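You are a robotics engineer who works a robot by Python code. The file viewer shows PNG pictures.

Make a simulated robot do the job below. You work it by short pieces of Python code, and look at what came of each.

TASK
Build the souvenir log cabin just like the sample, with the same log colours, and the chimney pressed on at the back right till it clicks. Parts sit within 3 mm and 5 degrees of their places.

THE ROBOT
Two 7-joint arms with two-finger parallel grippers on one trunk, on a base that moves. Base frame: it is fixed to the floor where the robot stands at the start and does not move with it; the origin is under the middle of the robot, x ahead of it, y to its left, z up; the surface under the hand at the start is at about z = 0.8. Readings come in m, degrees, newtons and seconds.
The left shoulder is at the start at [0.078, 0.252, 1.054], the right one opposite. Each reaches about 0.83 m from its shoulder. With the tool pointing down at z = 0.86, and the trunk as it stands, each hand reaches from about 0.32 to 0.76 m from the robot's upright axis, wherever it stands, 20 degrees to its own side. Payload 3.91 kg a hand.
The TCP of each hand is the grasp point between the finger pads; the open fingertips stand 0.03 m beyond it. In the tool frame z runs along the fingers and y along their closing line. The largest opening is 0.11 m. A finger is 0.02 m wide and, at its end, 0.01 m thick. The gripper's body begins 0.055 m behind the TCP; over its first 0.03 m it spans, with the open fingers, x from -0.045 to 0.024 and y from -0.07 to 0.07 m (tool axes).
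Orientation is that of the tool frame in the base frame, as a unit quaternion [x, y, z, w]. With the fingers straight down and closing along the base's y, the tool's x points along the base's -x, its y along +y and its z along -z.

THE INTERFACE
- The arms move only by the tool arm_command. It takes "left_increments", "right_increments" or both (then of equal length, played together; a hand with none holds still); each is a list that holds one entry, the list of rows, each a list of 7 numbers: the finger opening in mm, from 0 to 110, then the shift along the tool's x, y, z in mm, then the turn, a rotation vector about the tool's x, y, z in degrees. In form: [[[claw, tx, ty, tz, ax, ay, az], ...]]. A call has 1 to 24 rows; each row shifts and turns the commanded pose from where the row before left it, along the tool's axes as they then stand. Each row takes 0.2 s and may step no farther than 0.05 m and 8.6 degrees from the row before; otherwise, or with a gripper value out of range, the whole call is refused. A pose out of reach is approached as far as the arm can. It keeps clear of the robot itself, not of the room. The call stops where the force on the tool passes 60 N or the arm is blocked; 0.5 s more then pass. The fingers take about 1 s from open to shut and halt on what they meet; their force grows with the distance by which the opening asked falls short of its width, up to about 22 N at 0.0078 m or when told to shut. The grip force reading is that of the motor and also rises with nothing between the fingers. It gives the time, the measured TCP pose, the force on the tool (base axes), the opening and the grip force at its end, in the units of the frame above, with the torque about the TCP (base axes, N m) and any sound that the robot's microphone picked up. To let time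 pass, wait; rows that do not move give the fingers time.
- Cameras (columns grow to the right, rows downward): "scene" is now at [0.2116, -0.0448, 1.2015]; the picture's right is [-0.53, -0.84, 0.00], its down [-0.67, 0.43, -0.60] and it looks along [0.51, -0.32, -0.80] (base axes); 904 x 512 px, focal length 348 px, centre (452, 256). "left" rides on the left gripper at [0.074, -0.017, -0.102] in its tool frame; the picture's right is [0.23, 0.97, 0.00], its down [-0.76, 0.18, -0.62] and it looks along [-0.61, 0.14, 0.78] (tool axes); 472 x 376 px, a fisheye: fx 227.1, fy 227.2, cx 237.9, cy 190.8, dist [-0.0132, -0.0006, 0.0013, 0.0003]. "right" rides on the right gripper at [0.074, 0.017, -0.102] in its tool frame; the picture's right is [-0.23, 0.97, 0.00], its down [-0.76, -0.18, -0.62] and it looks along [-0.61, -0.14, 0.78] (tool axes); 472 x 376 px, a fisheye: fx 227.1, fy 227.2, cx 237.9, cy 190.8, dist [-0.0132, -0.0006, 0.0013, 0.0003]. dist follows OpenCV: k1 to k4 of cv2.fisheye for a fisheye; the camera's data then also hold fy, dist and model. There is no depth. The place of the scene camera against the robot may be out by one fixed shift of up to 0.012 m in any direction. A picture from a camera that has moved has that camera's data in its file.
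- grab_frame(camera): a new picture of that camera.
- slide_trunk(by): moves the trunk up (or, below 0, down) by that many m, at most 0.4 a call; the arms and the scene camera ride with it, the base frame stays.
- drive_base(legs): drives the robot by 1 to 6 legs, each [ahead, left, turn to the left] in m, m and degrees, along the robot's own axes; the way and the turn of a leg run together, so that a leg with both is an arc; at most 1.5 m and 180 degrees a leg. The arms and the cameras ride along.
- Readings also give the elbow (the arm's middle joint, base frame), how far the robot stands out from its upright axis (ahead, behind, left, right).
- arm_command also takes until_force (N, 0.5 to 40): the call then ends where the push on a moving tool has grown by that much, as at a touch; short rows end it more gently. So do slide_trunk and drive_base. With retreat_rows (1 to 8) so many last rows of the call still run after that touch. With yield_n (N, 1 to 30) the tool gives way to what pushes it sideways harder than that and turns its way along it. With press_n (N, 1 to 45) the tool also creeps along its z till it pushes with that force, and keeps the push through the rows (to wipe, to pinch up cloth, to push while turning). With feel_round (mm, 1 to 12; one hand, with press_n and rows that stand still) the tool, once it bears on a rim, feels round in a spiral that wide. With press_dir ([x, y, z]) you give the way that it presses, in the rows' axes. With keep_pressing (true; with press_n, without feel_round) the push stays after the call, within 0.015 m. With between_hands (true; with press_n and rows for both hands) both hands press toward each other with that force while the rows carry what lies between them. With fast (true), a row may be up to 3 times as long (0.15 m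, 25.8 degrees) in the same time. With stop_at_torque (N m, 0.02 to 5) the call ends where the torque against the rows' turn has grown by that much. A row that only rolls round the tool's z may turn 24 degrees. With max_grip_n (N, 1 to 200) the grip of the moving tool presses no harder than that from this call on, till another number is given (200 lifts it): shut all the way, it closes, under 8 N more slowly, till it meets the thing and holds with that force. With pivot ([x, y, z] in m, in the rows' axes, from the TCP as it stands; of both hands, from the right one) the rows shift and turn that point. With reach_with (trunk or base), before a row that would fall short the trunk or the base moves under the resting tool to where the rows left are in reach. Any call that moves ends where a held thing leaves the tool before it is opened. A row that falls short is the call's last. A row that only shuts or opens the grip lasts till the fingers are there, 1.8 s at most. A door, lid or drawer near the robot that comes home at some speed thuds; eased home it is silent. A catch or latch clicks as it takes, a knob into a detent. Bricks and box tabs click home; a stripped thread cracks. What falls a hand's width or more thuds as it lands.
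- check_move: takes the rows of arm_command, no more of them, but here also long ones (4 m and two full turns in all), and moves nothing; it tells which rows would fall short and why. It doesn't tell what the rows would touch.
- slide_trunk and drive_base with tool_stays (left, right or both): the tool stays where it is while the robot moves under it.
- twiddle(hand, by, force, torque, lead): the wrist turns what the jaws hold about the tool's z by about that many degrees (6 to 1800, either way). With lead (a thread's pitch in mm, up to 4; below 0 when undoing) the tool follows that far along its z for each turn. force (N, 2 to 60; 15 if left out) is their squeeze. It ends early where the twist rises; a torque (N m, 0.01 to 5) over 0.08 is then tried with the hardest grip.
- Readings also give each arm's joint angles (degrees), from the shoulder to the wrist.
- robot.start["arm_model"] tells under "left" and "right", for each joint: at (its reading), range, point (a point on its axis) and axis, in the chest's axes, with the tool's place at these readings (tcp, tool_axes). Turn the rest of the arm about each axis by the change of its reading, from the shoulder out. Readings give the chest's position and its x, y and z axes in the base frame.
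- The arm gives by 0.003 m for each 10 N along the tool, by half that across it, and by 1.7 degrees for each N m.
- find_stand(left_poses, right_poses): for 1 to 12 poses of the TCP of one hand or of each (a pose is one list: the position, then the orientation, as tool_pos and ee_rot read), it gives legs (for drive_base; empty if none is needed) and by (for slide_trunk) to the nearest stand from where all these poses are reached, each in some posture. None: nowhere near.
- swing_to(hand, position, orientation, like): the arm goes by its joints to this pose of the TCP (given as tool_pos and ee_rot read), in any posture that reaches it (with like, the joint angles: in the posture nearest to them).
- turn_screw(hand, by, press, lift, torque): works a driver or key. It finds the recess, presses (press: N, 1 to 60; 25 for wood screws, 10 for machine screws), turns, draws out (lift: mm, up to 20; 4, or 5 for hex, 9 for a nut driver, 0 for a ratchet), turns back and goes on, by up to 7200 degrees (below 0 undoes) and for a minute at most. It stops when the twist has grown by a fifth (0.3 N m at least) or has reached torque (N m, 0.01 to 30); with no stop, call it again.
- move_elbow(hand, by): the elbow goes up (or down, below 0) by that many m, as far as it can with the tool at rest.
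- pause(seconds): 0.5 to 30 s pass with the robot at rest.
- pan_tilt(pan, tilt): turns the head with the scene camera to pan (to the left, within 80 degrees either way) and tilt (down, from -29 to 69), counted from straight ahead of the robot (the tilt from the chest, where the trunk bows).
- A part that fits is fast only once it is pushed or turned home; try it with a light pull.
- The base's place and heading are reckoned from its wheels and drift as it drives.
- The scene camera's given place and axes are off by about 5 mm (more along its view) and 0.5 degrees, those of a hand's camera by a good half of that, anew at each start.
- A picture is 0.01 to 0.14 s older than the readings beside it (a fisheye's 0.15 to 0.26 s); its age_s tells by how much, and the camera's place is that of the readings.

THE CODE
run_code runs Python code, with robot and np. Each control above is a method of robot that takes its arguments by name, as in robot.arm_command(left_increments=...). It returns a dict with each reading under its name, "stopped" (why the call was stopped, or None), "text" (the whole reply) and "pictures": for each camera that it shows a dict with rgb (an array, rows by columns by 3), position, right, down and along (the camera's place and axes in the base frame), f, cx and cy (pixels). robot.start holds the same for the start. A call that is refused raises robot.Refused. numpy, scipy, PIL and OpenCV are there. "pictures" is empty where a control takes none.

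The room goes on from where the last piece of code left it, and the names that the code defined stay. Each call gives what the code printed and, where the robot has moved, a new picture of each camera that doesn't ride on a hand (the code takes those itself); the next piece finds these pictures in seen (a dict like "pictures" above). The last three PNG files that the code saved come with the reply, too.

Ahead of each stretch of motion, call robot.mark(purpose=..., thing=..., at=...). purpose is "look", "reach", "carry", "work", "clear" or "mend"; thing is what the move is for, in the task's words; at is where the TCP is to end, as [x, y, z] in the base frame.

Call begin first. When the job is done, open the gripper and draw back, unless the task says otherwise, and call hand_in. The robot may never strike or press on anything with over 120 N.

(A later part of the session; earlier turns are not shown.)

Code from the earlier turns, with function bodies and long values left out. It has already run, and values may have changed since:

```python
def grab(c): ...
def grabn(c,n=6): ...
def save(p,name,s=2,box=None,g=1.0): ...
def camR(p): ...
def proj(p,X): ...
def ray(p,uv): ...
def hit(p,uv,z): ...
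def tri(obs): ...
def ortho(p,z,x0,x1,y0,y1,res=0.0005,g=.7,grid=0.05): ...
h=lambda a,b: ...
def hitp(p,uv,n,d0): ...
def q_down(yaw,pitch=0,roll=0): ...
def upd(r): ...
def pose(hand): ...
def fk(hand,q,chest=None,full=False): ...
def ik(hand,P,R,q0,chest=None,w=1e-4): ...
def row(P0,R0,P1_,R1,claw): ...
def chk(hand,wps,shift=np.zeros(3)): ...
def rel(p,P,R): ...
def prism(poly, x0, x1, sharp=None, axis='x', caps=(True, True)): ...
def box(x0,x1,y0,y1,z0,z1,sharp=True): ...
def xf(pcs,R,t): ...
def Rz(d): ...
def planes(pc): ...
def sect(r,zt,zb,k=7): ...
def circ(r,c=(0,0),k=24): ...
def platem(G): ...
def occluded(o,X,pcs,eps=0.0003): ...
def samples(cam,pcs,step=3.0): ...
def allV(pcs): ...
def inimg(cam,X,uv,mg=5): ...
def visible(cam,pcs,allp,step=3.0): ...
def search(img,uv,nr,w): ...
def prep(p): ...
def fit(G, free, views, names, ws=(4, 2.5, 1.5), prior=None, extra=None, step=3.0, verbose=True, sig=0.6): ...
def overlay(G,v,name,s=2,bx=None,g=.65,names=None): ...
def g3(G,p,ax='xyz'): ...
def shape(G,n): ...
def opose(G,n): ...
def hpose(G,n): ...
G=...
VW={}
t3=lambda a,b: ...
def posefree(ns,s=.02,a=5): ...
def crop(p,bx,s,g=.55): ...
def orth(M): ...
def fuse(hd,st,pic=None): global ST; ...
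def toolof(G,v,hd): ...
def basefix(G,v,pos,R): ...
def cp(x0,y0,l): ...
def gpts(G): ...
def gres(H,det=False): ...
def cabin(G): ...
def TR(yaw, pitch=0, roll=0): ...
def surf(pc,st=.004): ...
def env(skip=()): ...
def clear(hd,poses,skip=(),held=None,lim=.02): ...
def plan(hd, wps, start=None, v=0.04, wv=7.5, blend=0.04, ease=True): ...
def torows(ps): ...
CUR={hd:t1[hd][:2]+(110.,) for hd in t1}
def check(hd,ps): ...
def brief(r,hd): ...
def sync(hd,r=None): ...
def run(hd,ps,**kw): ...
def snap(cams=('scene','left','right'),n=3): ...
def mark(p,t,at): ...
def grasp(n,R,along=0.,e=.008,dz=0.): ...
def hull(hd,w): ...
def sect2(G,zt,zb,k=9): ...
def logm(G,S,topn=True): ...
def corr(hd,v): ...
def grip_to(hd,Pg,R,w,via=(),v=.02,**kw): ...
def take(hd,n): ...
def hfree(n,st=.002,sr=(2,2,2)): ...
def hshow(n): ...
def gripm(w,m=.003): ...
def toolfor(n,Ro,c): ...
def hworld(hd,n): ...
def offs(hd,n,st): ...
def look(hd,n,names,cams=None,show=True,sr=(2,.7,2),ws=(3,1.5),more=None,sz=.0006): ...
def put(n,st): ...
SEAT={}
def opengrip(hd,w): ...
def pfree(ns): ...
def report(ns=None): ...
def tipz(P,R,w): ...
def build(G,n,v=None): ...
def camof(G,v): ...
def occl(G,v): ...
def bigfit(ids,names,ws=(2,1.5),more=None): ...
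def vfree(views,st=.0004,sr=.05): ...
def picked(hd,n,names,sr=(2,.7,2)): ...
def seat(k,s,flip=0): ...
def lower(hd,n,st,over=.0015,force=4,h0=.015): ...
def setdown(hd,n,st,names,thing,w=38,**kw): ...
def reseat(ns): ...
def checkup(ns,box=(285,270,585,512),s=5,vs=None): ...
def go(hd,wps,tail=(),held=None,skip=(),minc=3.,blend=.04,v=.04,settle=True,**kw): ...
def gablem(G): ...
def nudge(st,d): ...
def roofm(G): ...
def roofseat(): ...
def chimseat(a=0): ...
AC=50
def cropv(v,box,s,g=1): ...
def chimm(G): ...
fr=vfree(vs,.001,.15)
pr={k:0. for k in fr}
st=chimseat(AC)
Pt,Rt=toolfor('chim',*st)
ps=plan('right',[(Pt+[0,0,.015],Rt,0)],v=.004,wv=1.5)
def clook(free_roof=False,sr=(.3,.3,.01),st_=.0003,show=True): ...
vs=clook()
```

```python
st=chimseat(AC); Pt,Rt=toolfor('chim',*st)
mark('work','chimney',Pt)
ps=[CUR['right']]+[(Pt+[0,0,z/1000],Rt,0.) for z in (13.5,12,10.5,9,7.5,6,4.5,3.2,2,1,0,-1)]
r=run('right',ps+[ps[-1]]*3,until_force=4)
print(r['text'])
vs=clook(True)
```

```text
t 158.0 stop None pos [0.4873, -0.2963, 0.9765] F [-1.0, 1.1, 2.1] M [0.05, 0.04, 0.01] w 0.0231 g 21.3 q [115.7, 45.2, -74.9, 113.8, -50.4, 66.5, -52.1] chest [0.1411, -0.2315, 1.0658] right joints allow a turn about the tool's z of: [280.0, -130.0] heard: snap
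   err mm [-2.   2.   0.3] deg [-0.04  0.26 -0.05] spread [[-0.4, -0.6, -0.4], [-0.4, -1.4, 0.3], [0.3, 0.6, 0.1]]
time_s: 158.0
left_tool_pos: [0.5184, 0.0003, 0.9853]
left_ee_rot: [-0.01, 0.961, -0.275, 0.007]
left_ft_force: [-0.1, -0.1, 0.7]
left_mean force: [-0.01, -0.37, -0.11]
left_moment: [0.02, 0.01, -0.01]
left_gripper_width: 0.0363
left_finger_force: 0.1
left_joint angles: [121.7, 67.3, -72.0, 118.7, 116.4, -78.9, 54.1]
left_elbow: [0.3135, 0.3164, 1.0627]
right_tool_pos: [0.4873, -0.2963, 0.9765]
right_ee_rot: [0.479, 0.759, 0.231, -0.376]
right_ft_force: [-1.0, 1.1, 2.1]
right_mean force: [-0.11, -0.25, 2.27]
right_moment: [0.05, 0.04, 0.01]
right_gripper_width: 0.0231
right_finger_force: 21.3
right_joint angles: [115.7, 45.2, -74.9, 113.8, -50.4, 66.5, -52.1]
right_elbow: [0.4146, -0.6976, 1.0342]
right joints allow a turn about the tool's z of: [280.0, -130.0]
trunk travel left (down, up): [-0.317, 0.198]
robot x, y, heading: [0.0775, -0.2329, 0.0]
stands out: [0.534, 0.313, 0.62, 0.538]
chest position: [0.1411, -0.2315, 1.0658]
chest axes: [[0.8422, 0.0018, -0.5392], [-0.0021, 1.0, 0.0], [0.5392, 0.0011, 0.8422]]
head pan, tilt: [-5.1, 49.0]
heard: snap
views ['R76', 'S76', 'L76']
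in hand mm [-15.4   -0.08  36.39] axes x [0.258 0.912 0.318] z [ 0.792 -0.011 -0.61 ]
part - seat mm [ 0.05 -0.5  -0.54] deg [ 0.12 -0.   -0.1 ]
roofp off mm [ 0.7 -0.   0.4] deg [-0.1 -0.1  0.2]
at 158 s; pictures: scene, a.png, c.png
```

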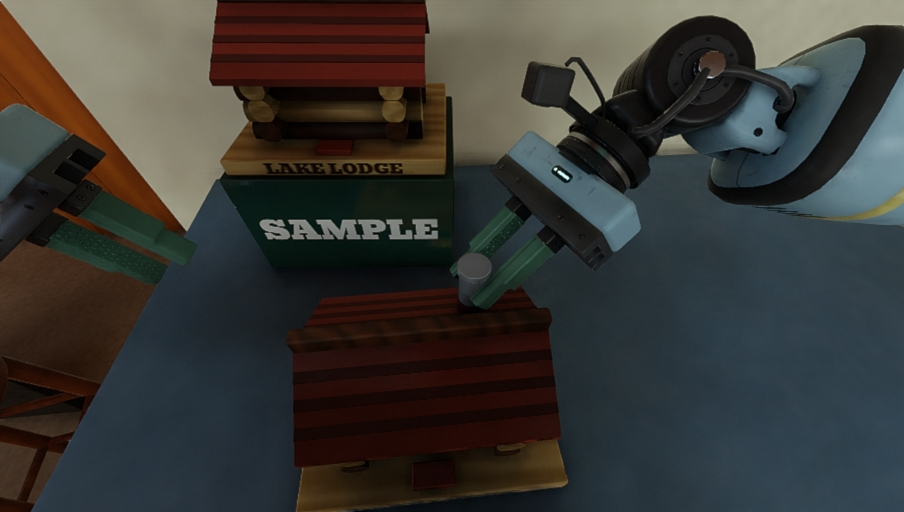

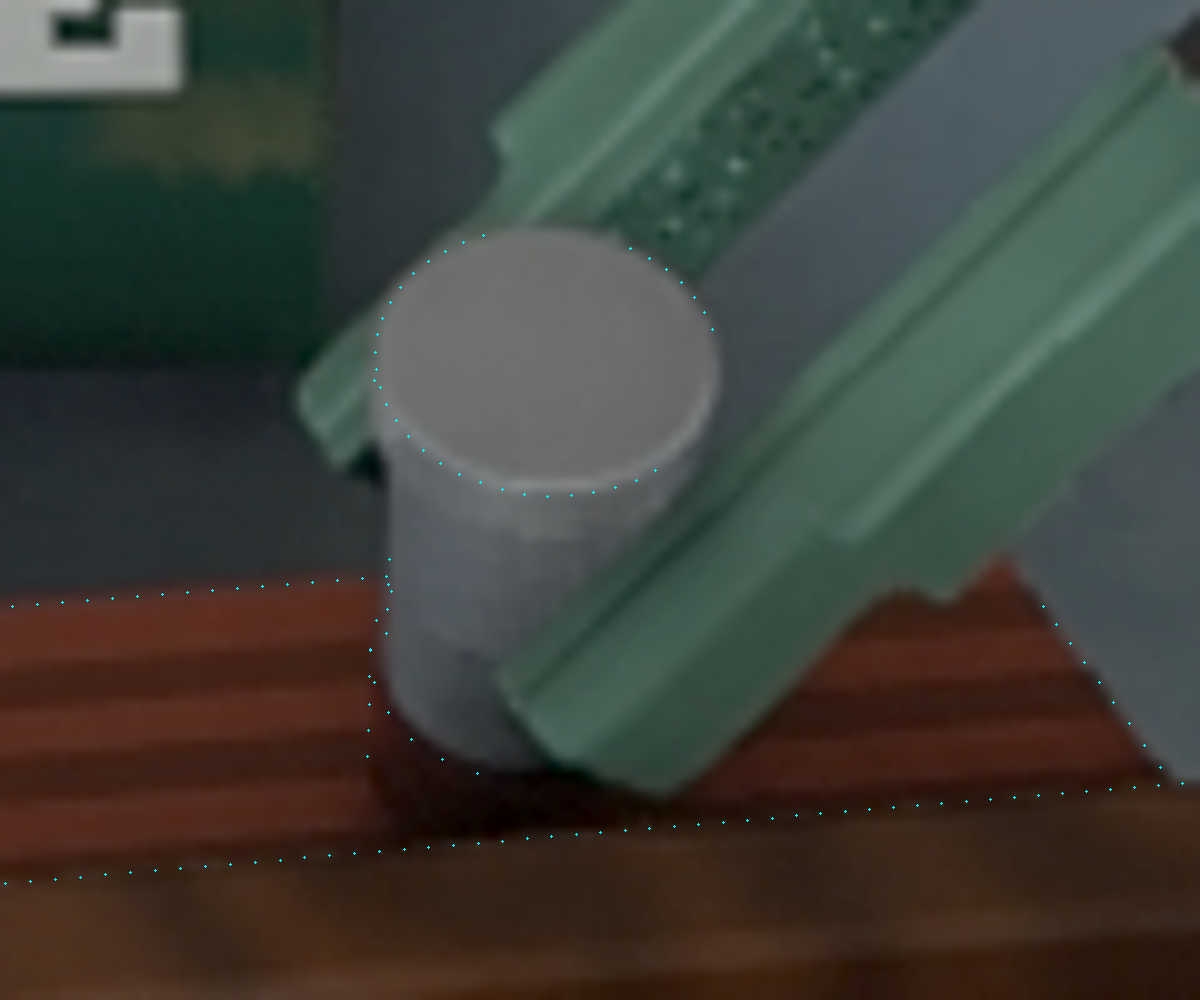

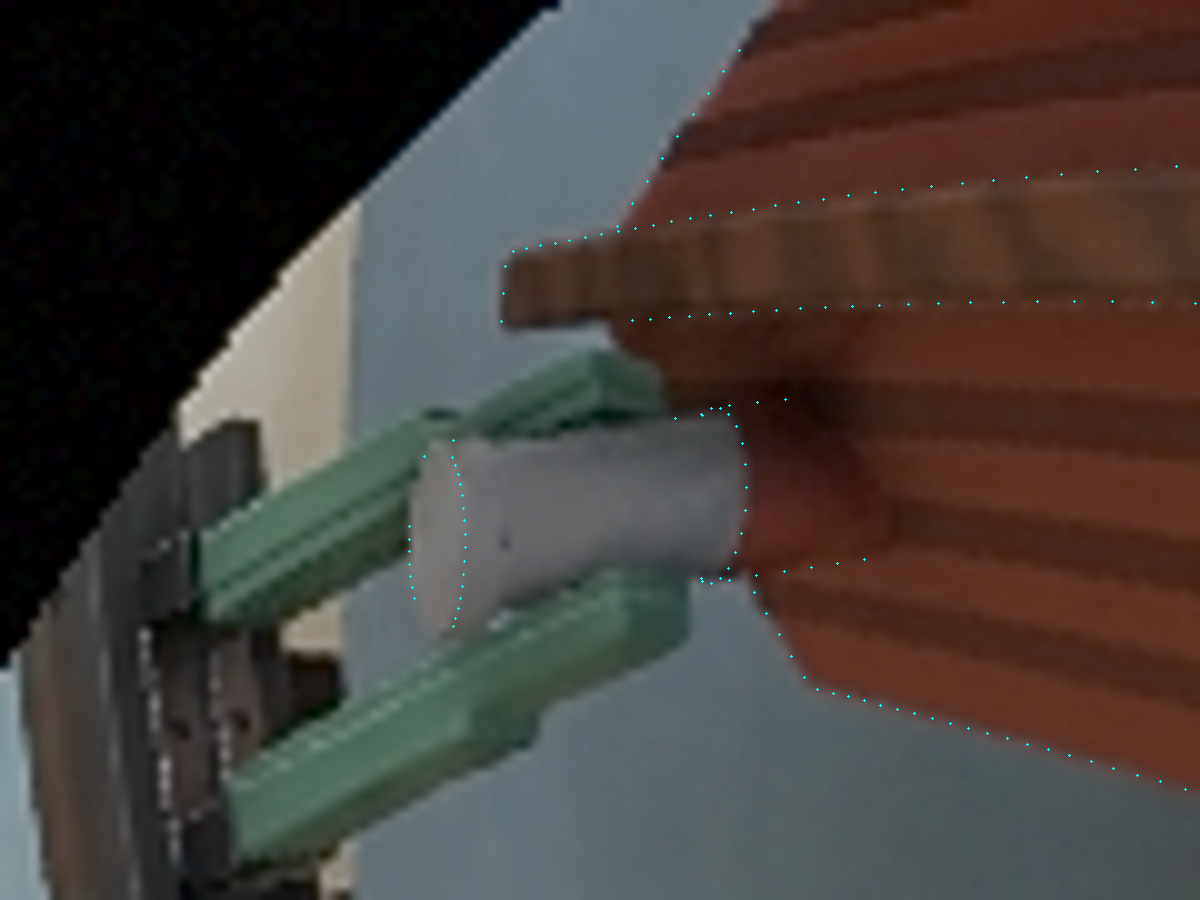

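```python
P0,R0,_=CUR['right']; P0=P0.copy(); fd=R0.apply([0,0,1]); fd[2]=0; fd/=np.linalg.norm(fd)
mark('work','chimney',P0)
d1=np.array([0,0,-.0014])+fd*.0004
ps=[(P0,R0,0.),(P0+d1/2,R0,0.),(P0+d1,R0,0.)]; r=run('right',ps+[ps[-1]]*2); print(r['right_mean force'])
d2=np.array([0,0,.0019])
ps=[(P0+d1,R0,0.),(P0,R0,0.),(P0+d2*.55,R0,0.),(P0+d2,R0,0.)]; r=run('right',ps+[ps[-1]]*4); print(r['right_mean force'])
vs=clook(True)
```

```text
t 158.9 stop None pos [0.4871, -0.2964, 0.9765] F [1.5, 0.7, 4.4] M [0.04, 0.04, -0.01] w 0.0231 g 22.2 q [115.6, 45.3, -74.8, 113.9, -50.5, 66.4, -52.0] chest [0.1411, -0.2315, 1.0658] right joints allow a turn about the tool's z of: [280.0, -130.0]
   err mm [-2.4  0.5  2.1] deg [ 0.02 -0.06 -0.06] spread [[-0.3, 0.3, -0.5], [-0.5, -0.5, 0.2], [0.3, -0.0, 0.1]]
[1.31, -0.43, 4.32]
t 160.4 stop None pos [0.4866, -0.2961, 0.9786] F [-0.3, 0.6, -2.5] M [-0.04, -0.02, 0.04] w 0.0231 g 21.9 q [115.9, 45.1, -74.8, 113.8, -50.5, 66.7, -51.8] chest [0.1413, -0.2315, 1.0657] right joints allow a turn about the tool's z of: [280.0, -130.0]
   err mm [-2.8  1.9 -0.2] deg [-0.27 -0.15  0.06] spread [[-0.0, -0.4, -0.3], [-0.8, -1.2, 1.3], [0.2, 0.5, -0.2]]
[-0.25, -0.15, -1.29]
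views ['R77', 'S77', 'L77']
in hand mm [-15.37  -0.06  36.38] axes x [0.259 0.912 0.318] z [ 0.792 -0.012 -0.611]
part - seat mm [ 0.1  -0.37 -0.43] deg [ 0.15 -0.01 -0.05]
roofp off mm [ 0.6 -0.3  0.7] deg [-0.3 -0.2  0.3]
at 160 s; pictures: scene, a.png, c.png
```

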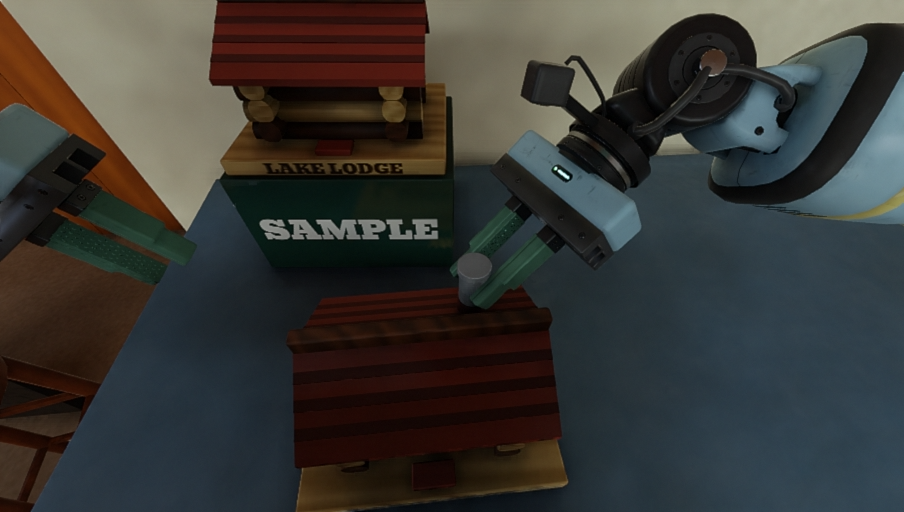

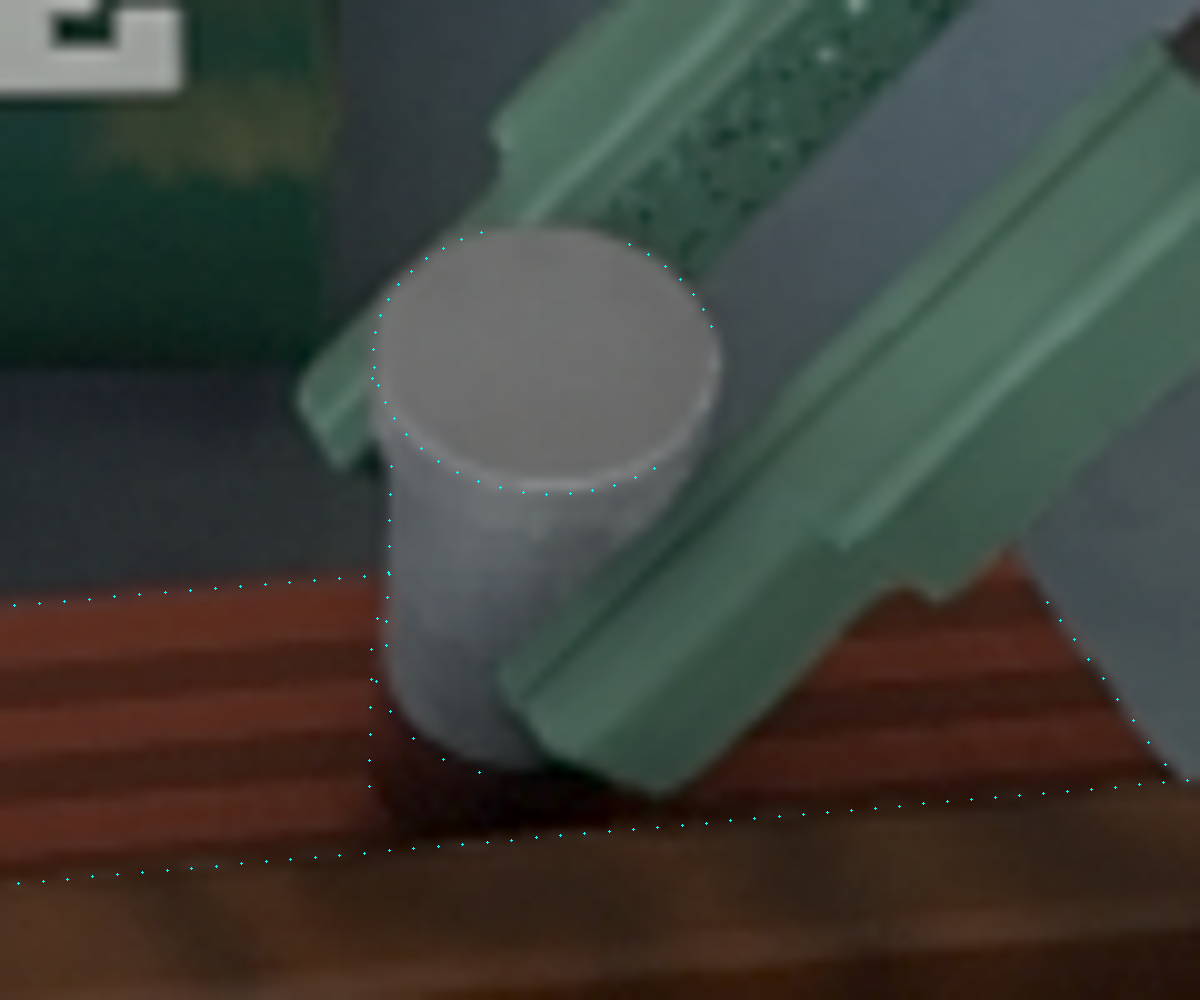

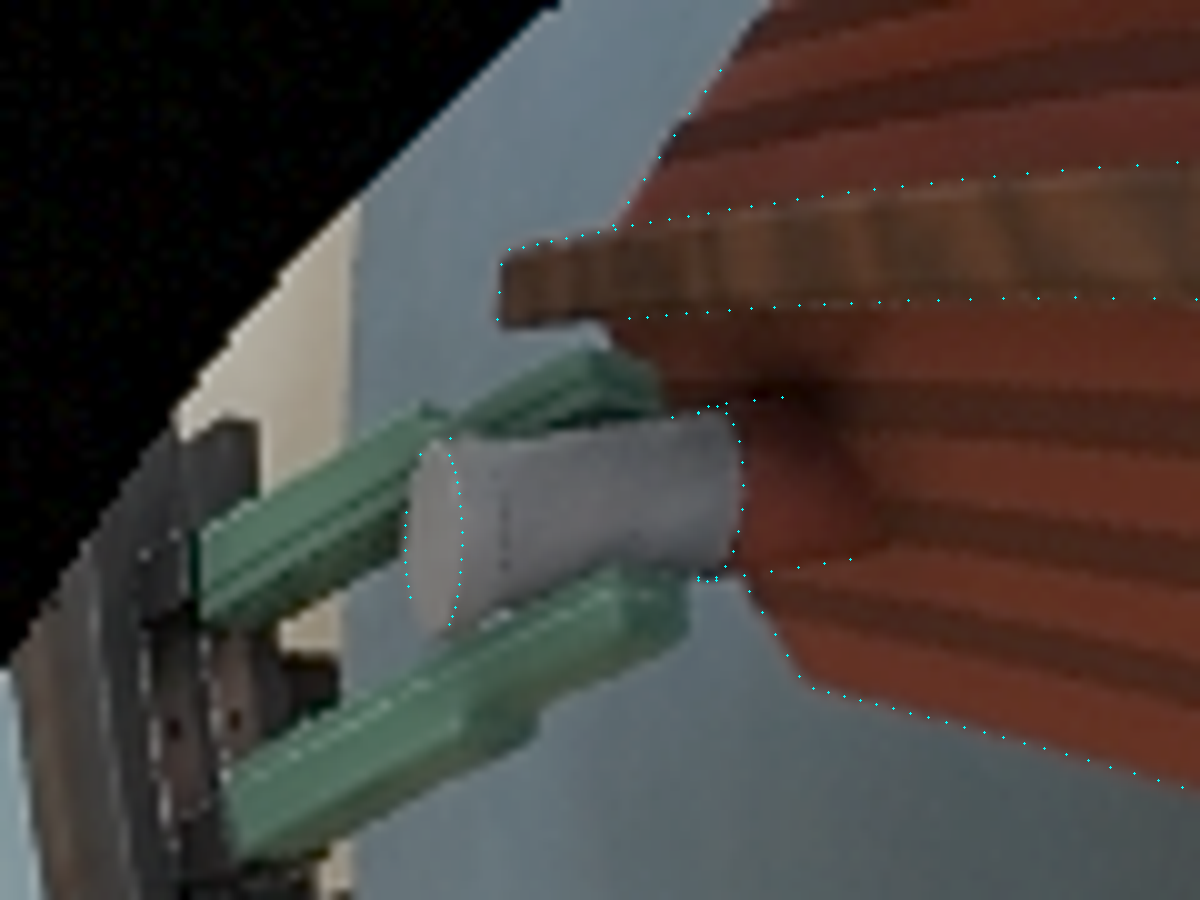

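```python
P1,R1,_=CUR['right']; P1=P1+[0,0,-.001]
st=chimseat(AC); put('chim',st)
Pb=P1+R1.apply([0,0,-.05]); Pe=P1+R1.apply([0,0,-.10])+[0,-.045,-.01]
ps2=plan('right',[(Pb,R1,33),(Pe,R1,50)],start=(P1,R1,33),v=.03)
print(clear('right',ps2,lim=.03), clear('right',ps2[1:],lim=.03))
mark('clear','chimney',Pe)
r=run('right',[CUR['right'],(P1,R1,0.),(P1,R1,33.)])
if r['right_gripper_width']>.030:
    print(check('right',ps2)); r=run('right',ps2+[ps2[-1]]*2)
vs=snap(); save(vs[1]['pic'],'b.png',3); save(vs[2]['pic'],'c.png',3)
```

```text
{'roofp': (3.5, 'tip', 0), 'chimp': (3.4, 'tip', 1), 'G2p': (18.6, 'tip', 0)} {'roofp': (8.1, 'tip', 0), 'chimp': (3.4, 'tip', 0), 'G2p': (26.9, 'tip', 0)}
t 161.1 stop None pos [0.4867, -0.2959, 0.9782] F [0.3, 0.4, 0.5] M [0.02, 0.0, 0.03] w 0.0328 g 0.0 q [115.5, 45.1, -74.7, 113.7, -50.3, 66.6, -52.1] chest [0.1412, -0.2315, 1.0658] right joints allow a turn about the tool's z of: [280.0, -130.0]
   err mm [-2.8  1.   1.7] deg [0.32 0.27 0.05] spread [[0.1, 0.5, -1.0], [-0.5, -0.3, 1.1], [0.1, -0.2, 0.2]]
every row is in reach
t 163.0 stop None pos [0.5216, -0.4111, 1.027] F [-0.4, -0.7, -0.7] M [0.0, 0.0, -0.06] w 0.0508 g 0.0 q [118.7, 55.7, -68.9, 103.4, -40.4, 85.1, -62.2] chest [0.141, -0.2309, 1.0637] right joints allow a turn about the tool's z of: [260.0, -130.0]
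   err mm [-3.3  1.2  0. ] deg [0.06 0.11 0.29] spread [[0.2, -0.0, 0.5], [0.1, 0.1, 0.2], [-0.1, -0.0, -0.3]]
views ['S78', 'L78', 'R78']
at 163 s; pictures: scene, b.png, c.png
```

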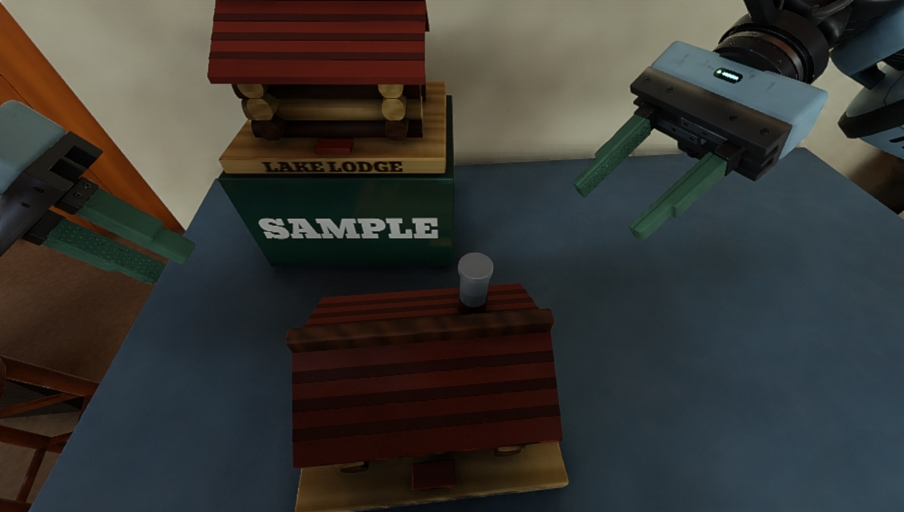

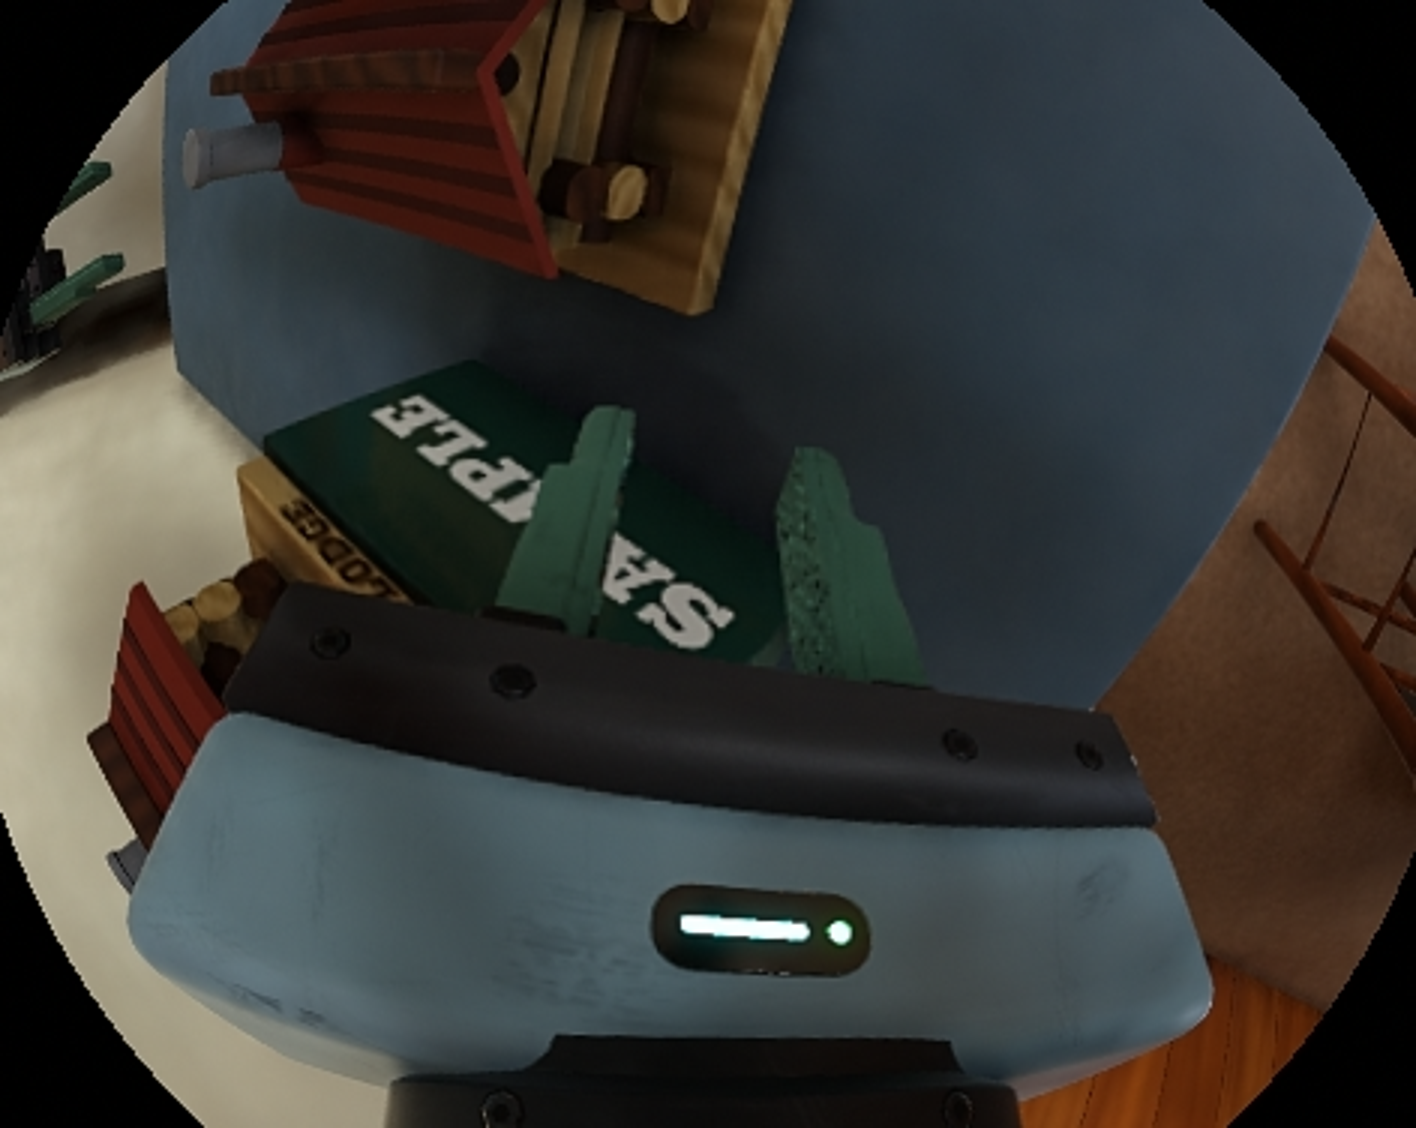

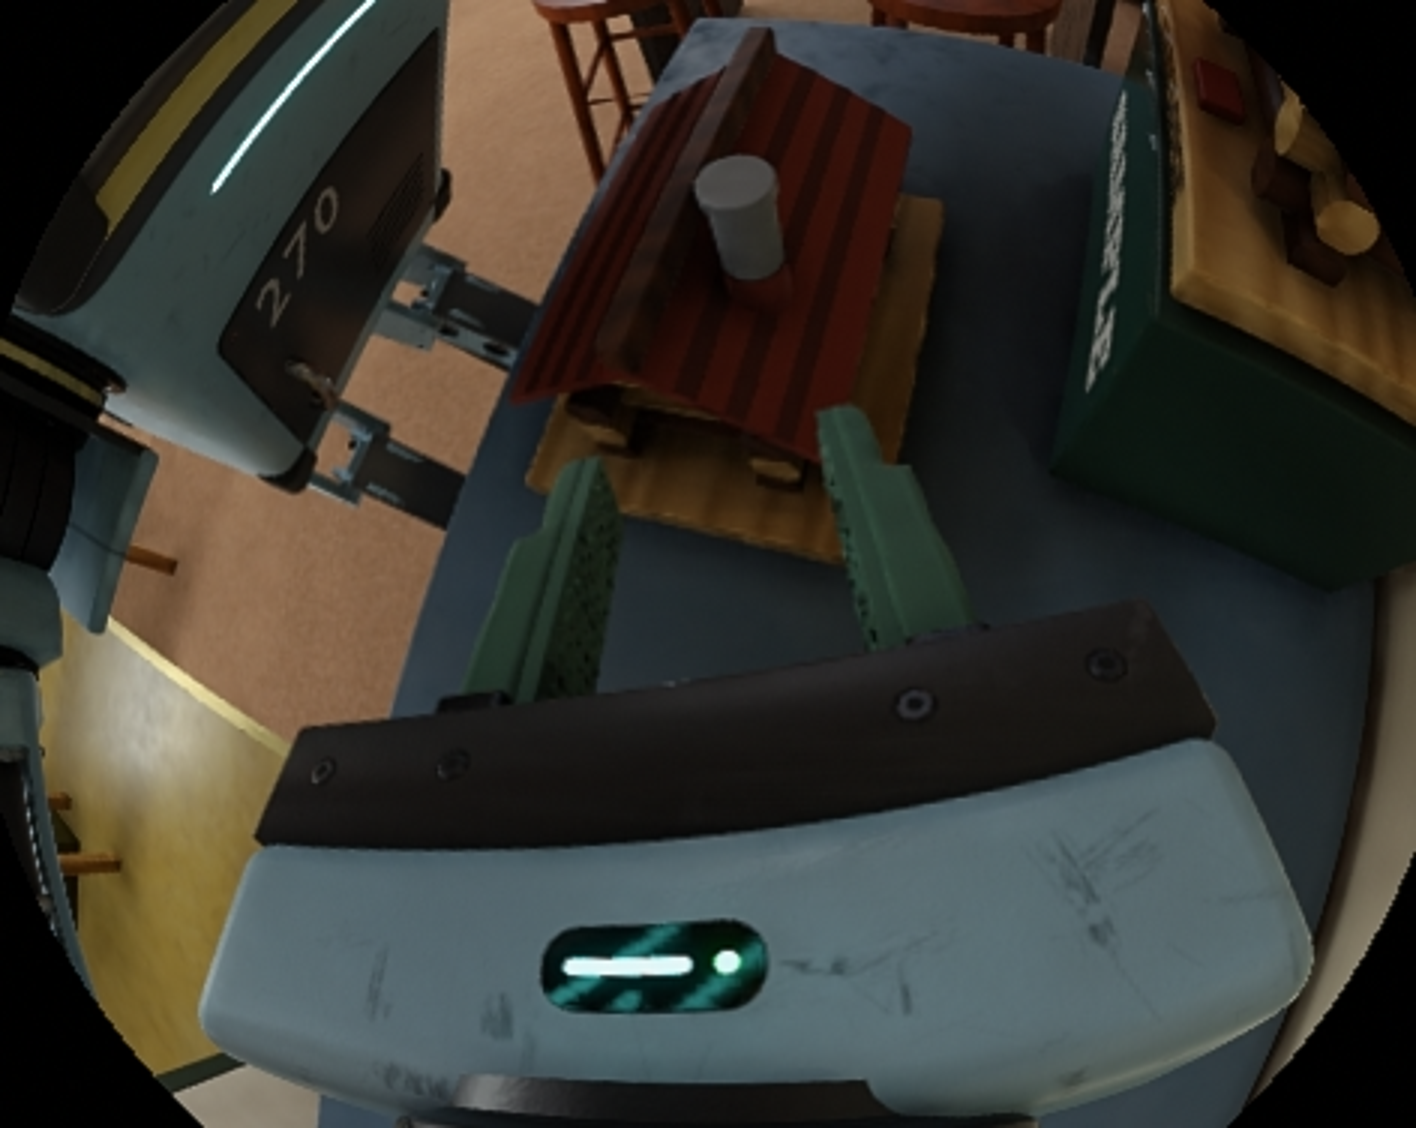

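```python
vs=snap()
names=['plate','table']+list(SEAT)
fr=vfree(vs,.0015,.2); pr={k:0. for k in fr}
fit(G,fr,vs,names,ws=(4,2.5,1.5),step=2,prior=pr,verbose=False)
logs=[n for n in SEAT if n not in('roofp','chimp')]
fr.update(posefree(logs,.001,.7))
for n in('roofp','chimp'): fr.update({n+'_x':.002,n+'_y':.002,n+'_z':.002,n+'_r':2,n+'_p':2})
fr['roofp_a']=1
fit(G,fr,vs,names,ws=(2,1.5),step=2,prior=pr,verbose=False); report(list(SEAT))
R_,c_=opose(G,'chimp'); s_=chimseat(AC); print('chimney - stub',((c_-s_[1])*1000).round(2),R_[:,2])
overlay(G,vs[0],'a.png',4,(270,240,590,512),names=names); overlay(G,vs[1],'b.png',6,(40,0,280,120),names=names); overlay(G,vs[2],'c.png',6,(150,0,330,200),names=names)
```

```text
views ['S79', 'L79', 'R79']
DS1p off mm [0.4 0.1 0. ] deg [ 0.   0.  -0.6]
DS2p off mm [0.2 0.  0. ] deg [ 0.   0.  -0.2]
LL2p off mm [0.6 0.  0. ] deg [0.  0.  0.1]
LL1p off mm [0.2 0.  0. ] deg [ 0.   0.  -0.5]
LS2p off mm [-0.1 -0.7  0. ] deg [ 0.   0.  -0.4]
LS1p off mm [ 0.7 -0.1  0. ] deg [ 0.  0. -0.]
DL1p off mm [ 0.2 -0.7  0. ] deg [ 0.   0.  -0.3]
DL2p off mm [ 0.3 -0.5  0. ] deg [ 0.   0.  -0.2]
G2p off mm [ 1.1 -1.1  0. ] deg [0.  0.  0.3]
G1p off mm [ 0.7 -0.3  0. ] deg [ 0.   0.  -0.2]
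roofp off mm [-0.1 -1.   1. ] deg [-0.1 -0.2 -0.3]
chimp off mm [-0.8 -1.5 -0.3] deg [ 0.2 -0.2 -0. ]
chimney - stub [ 0.24 -0.25 -0.38] [-0.0067  0.0022  1.    ]
at 163 s; pictures: a.png, b.png, c.png
```

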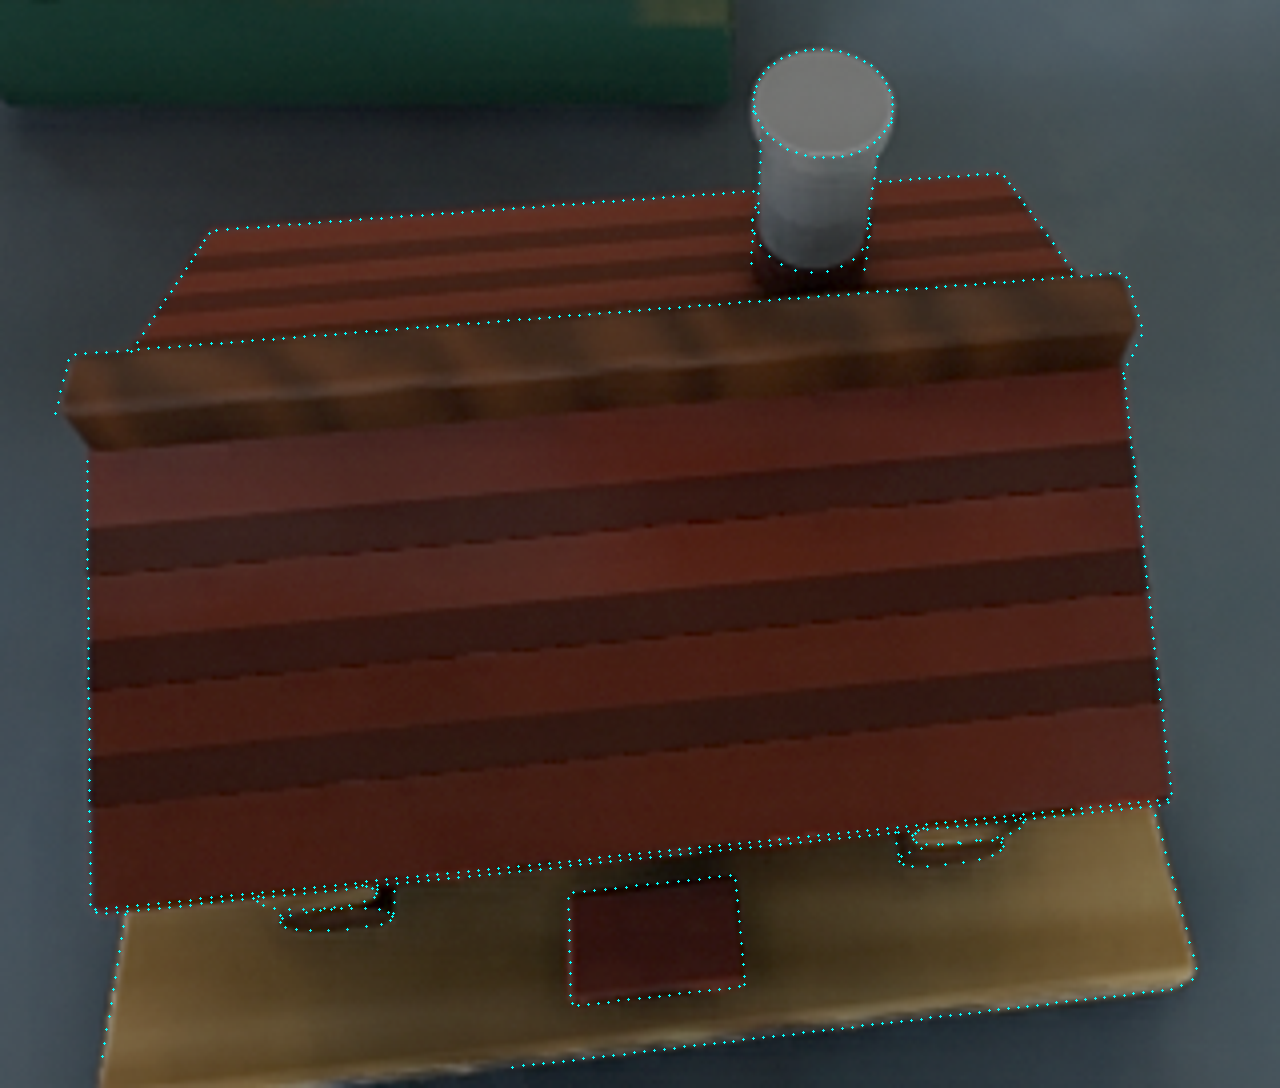

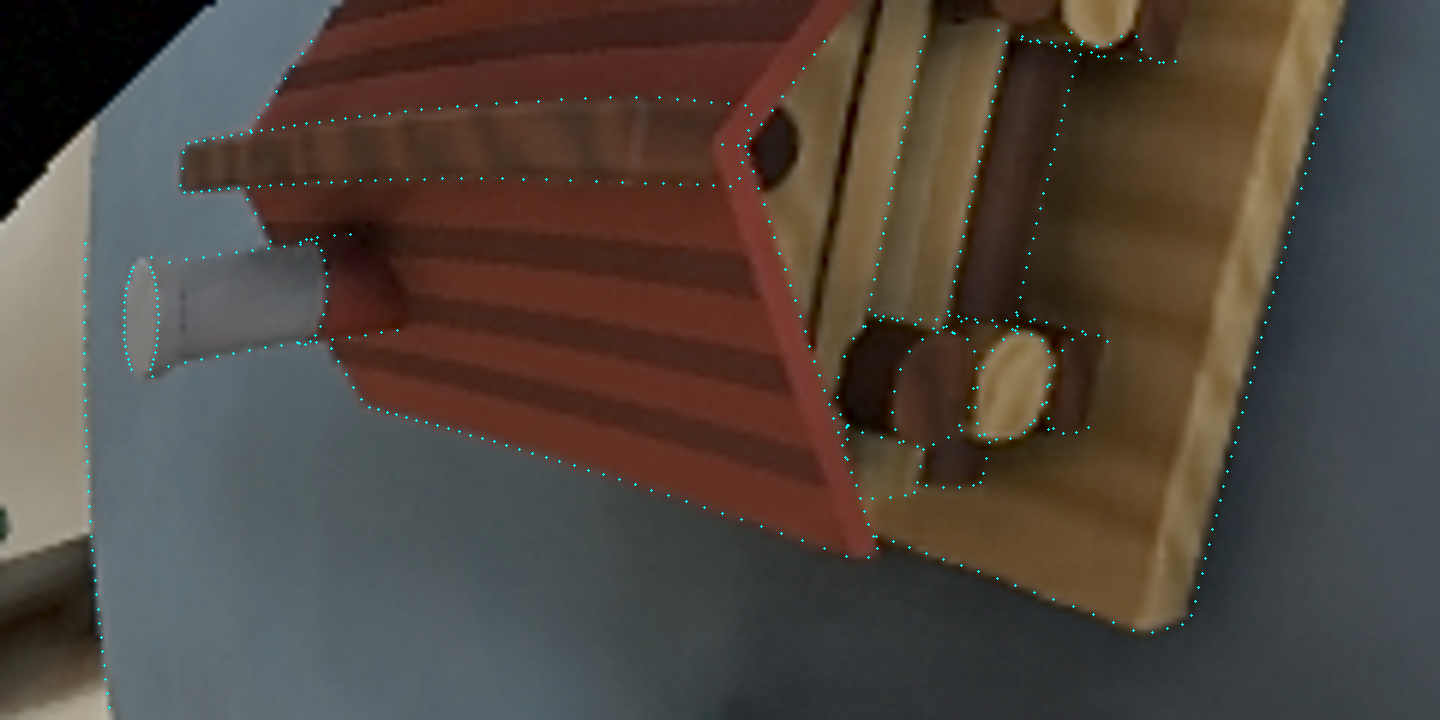

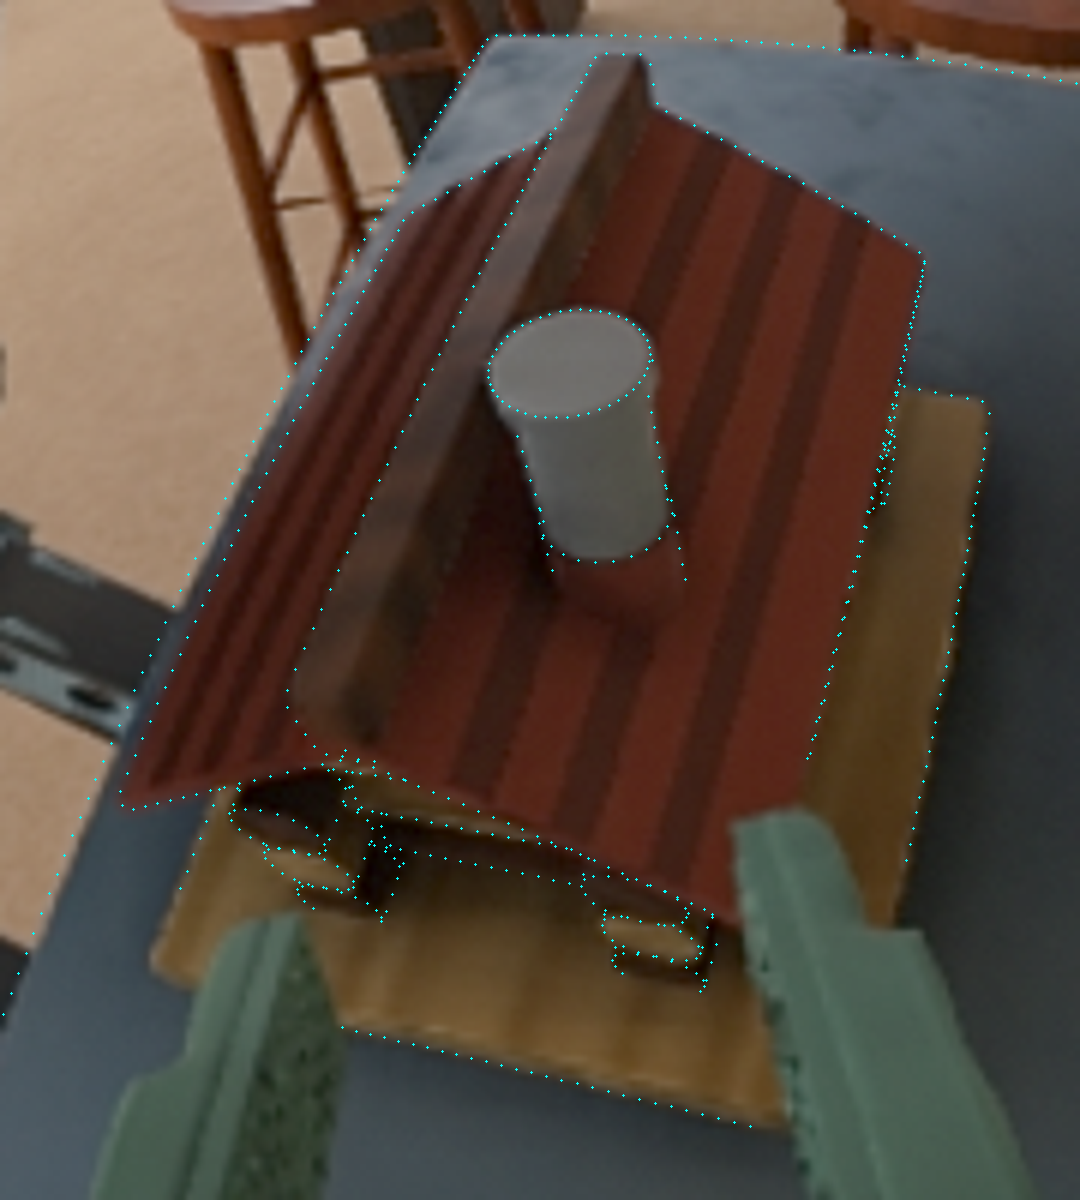

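Request:
hand_in()

```text
Handed in.
```

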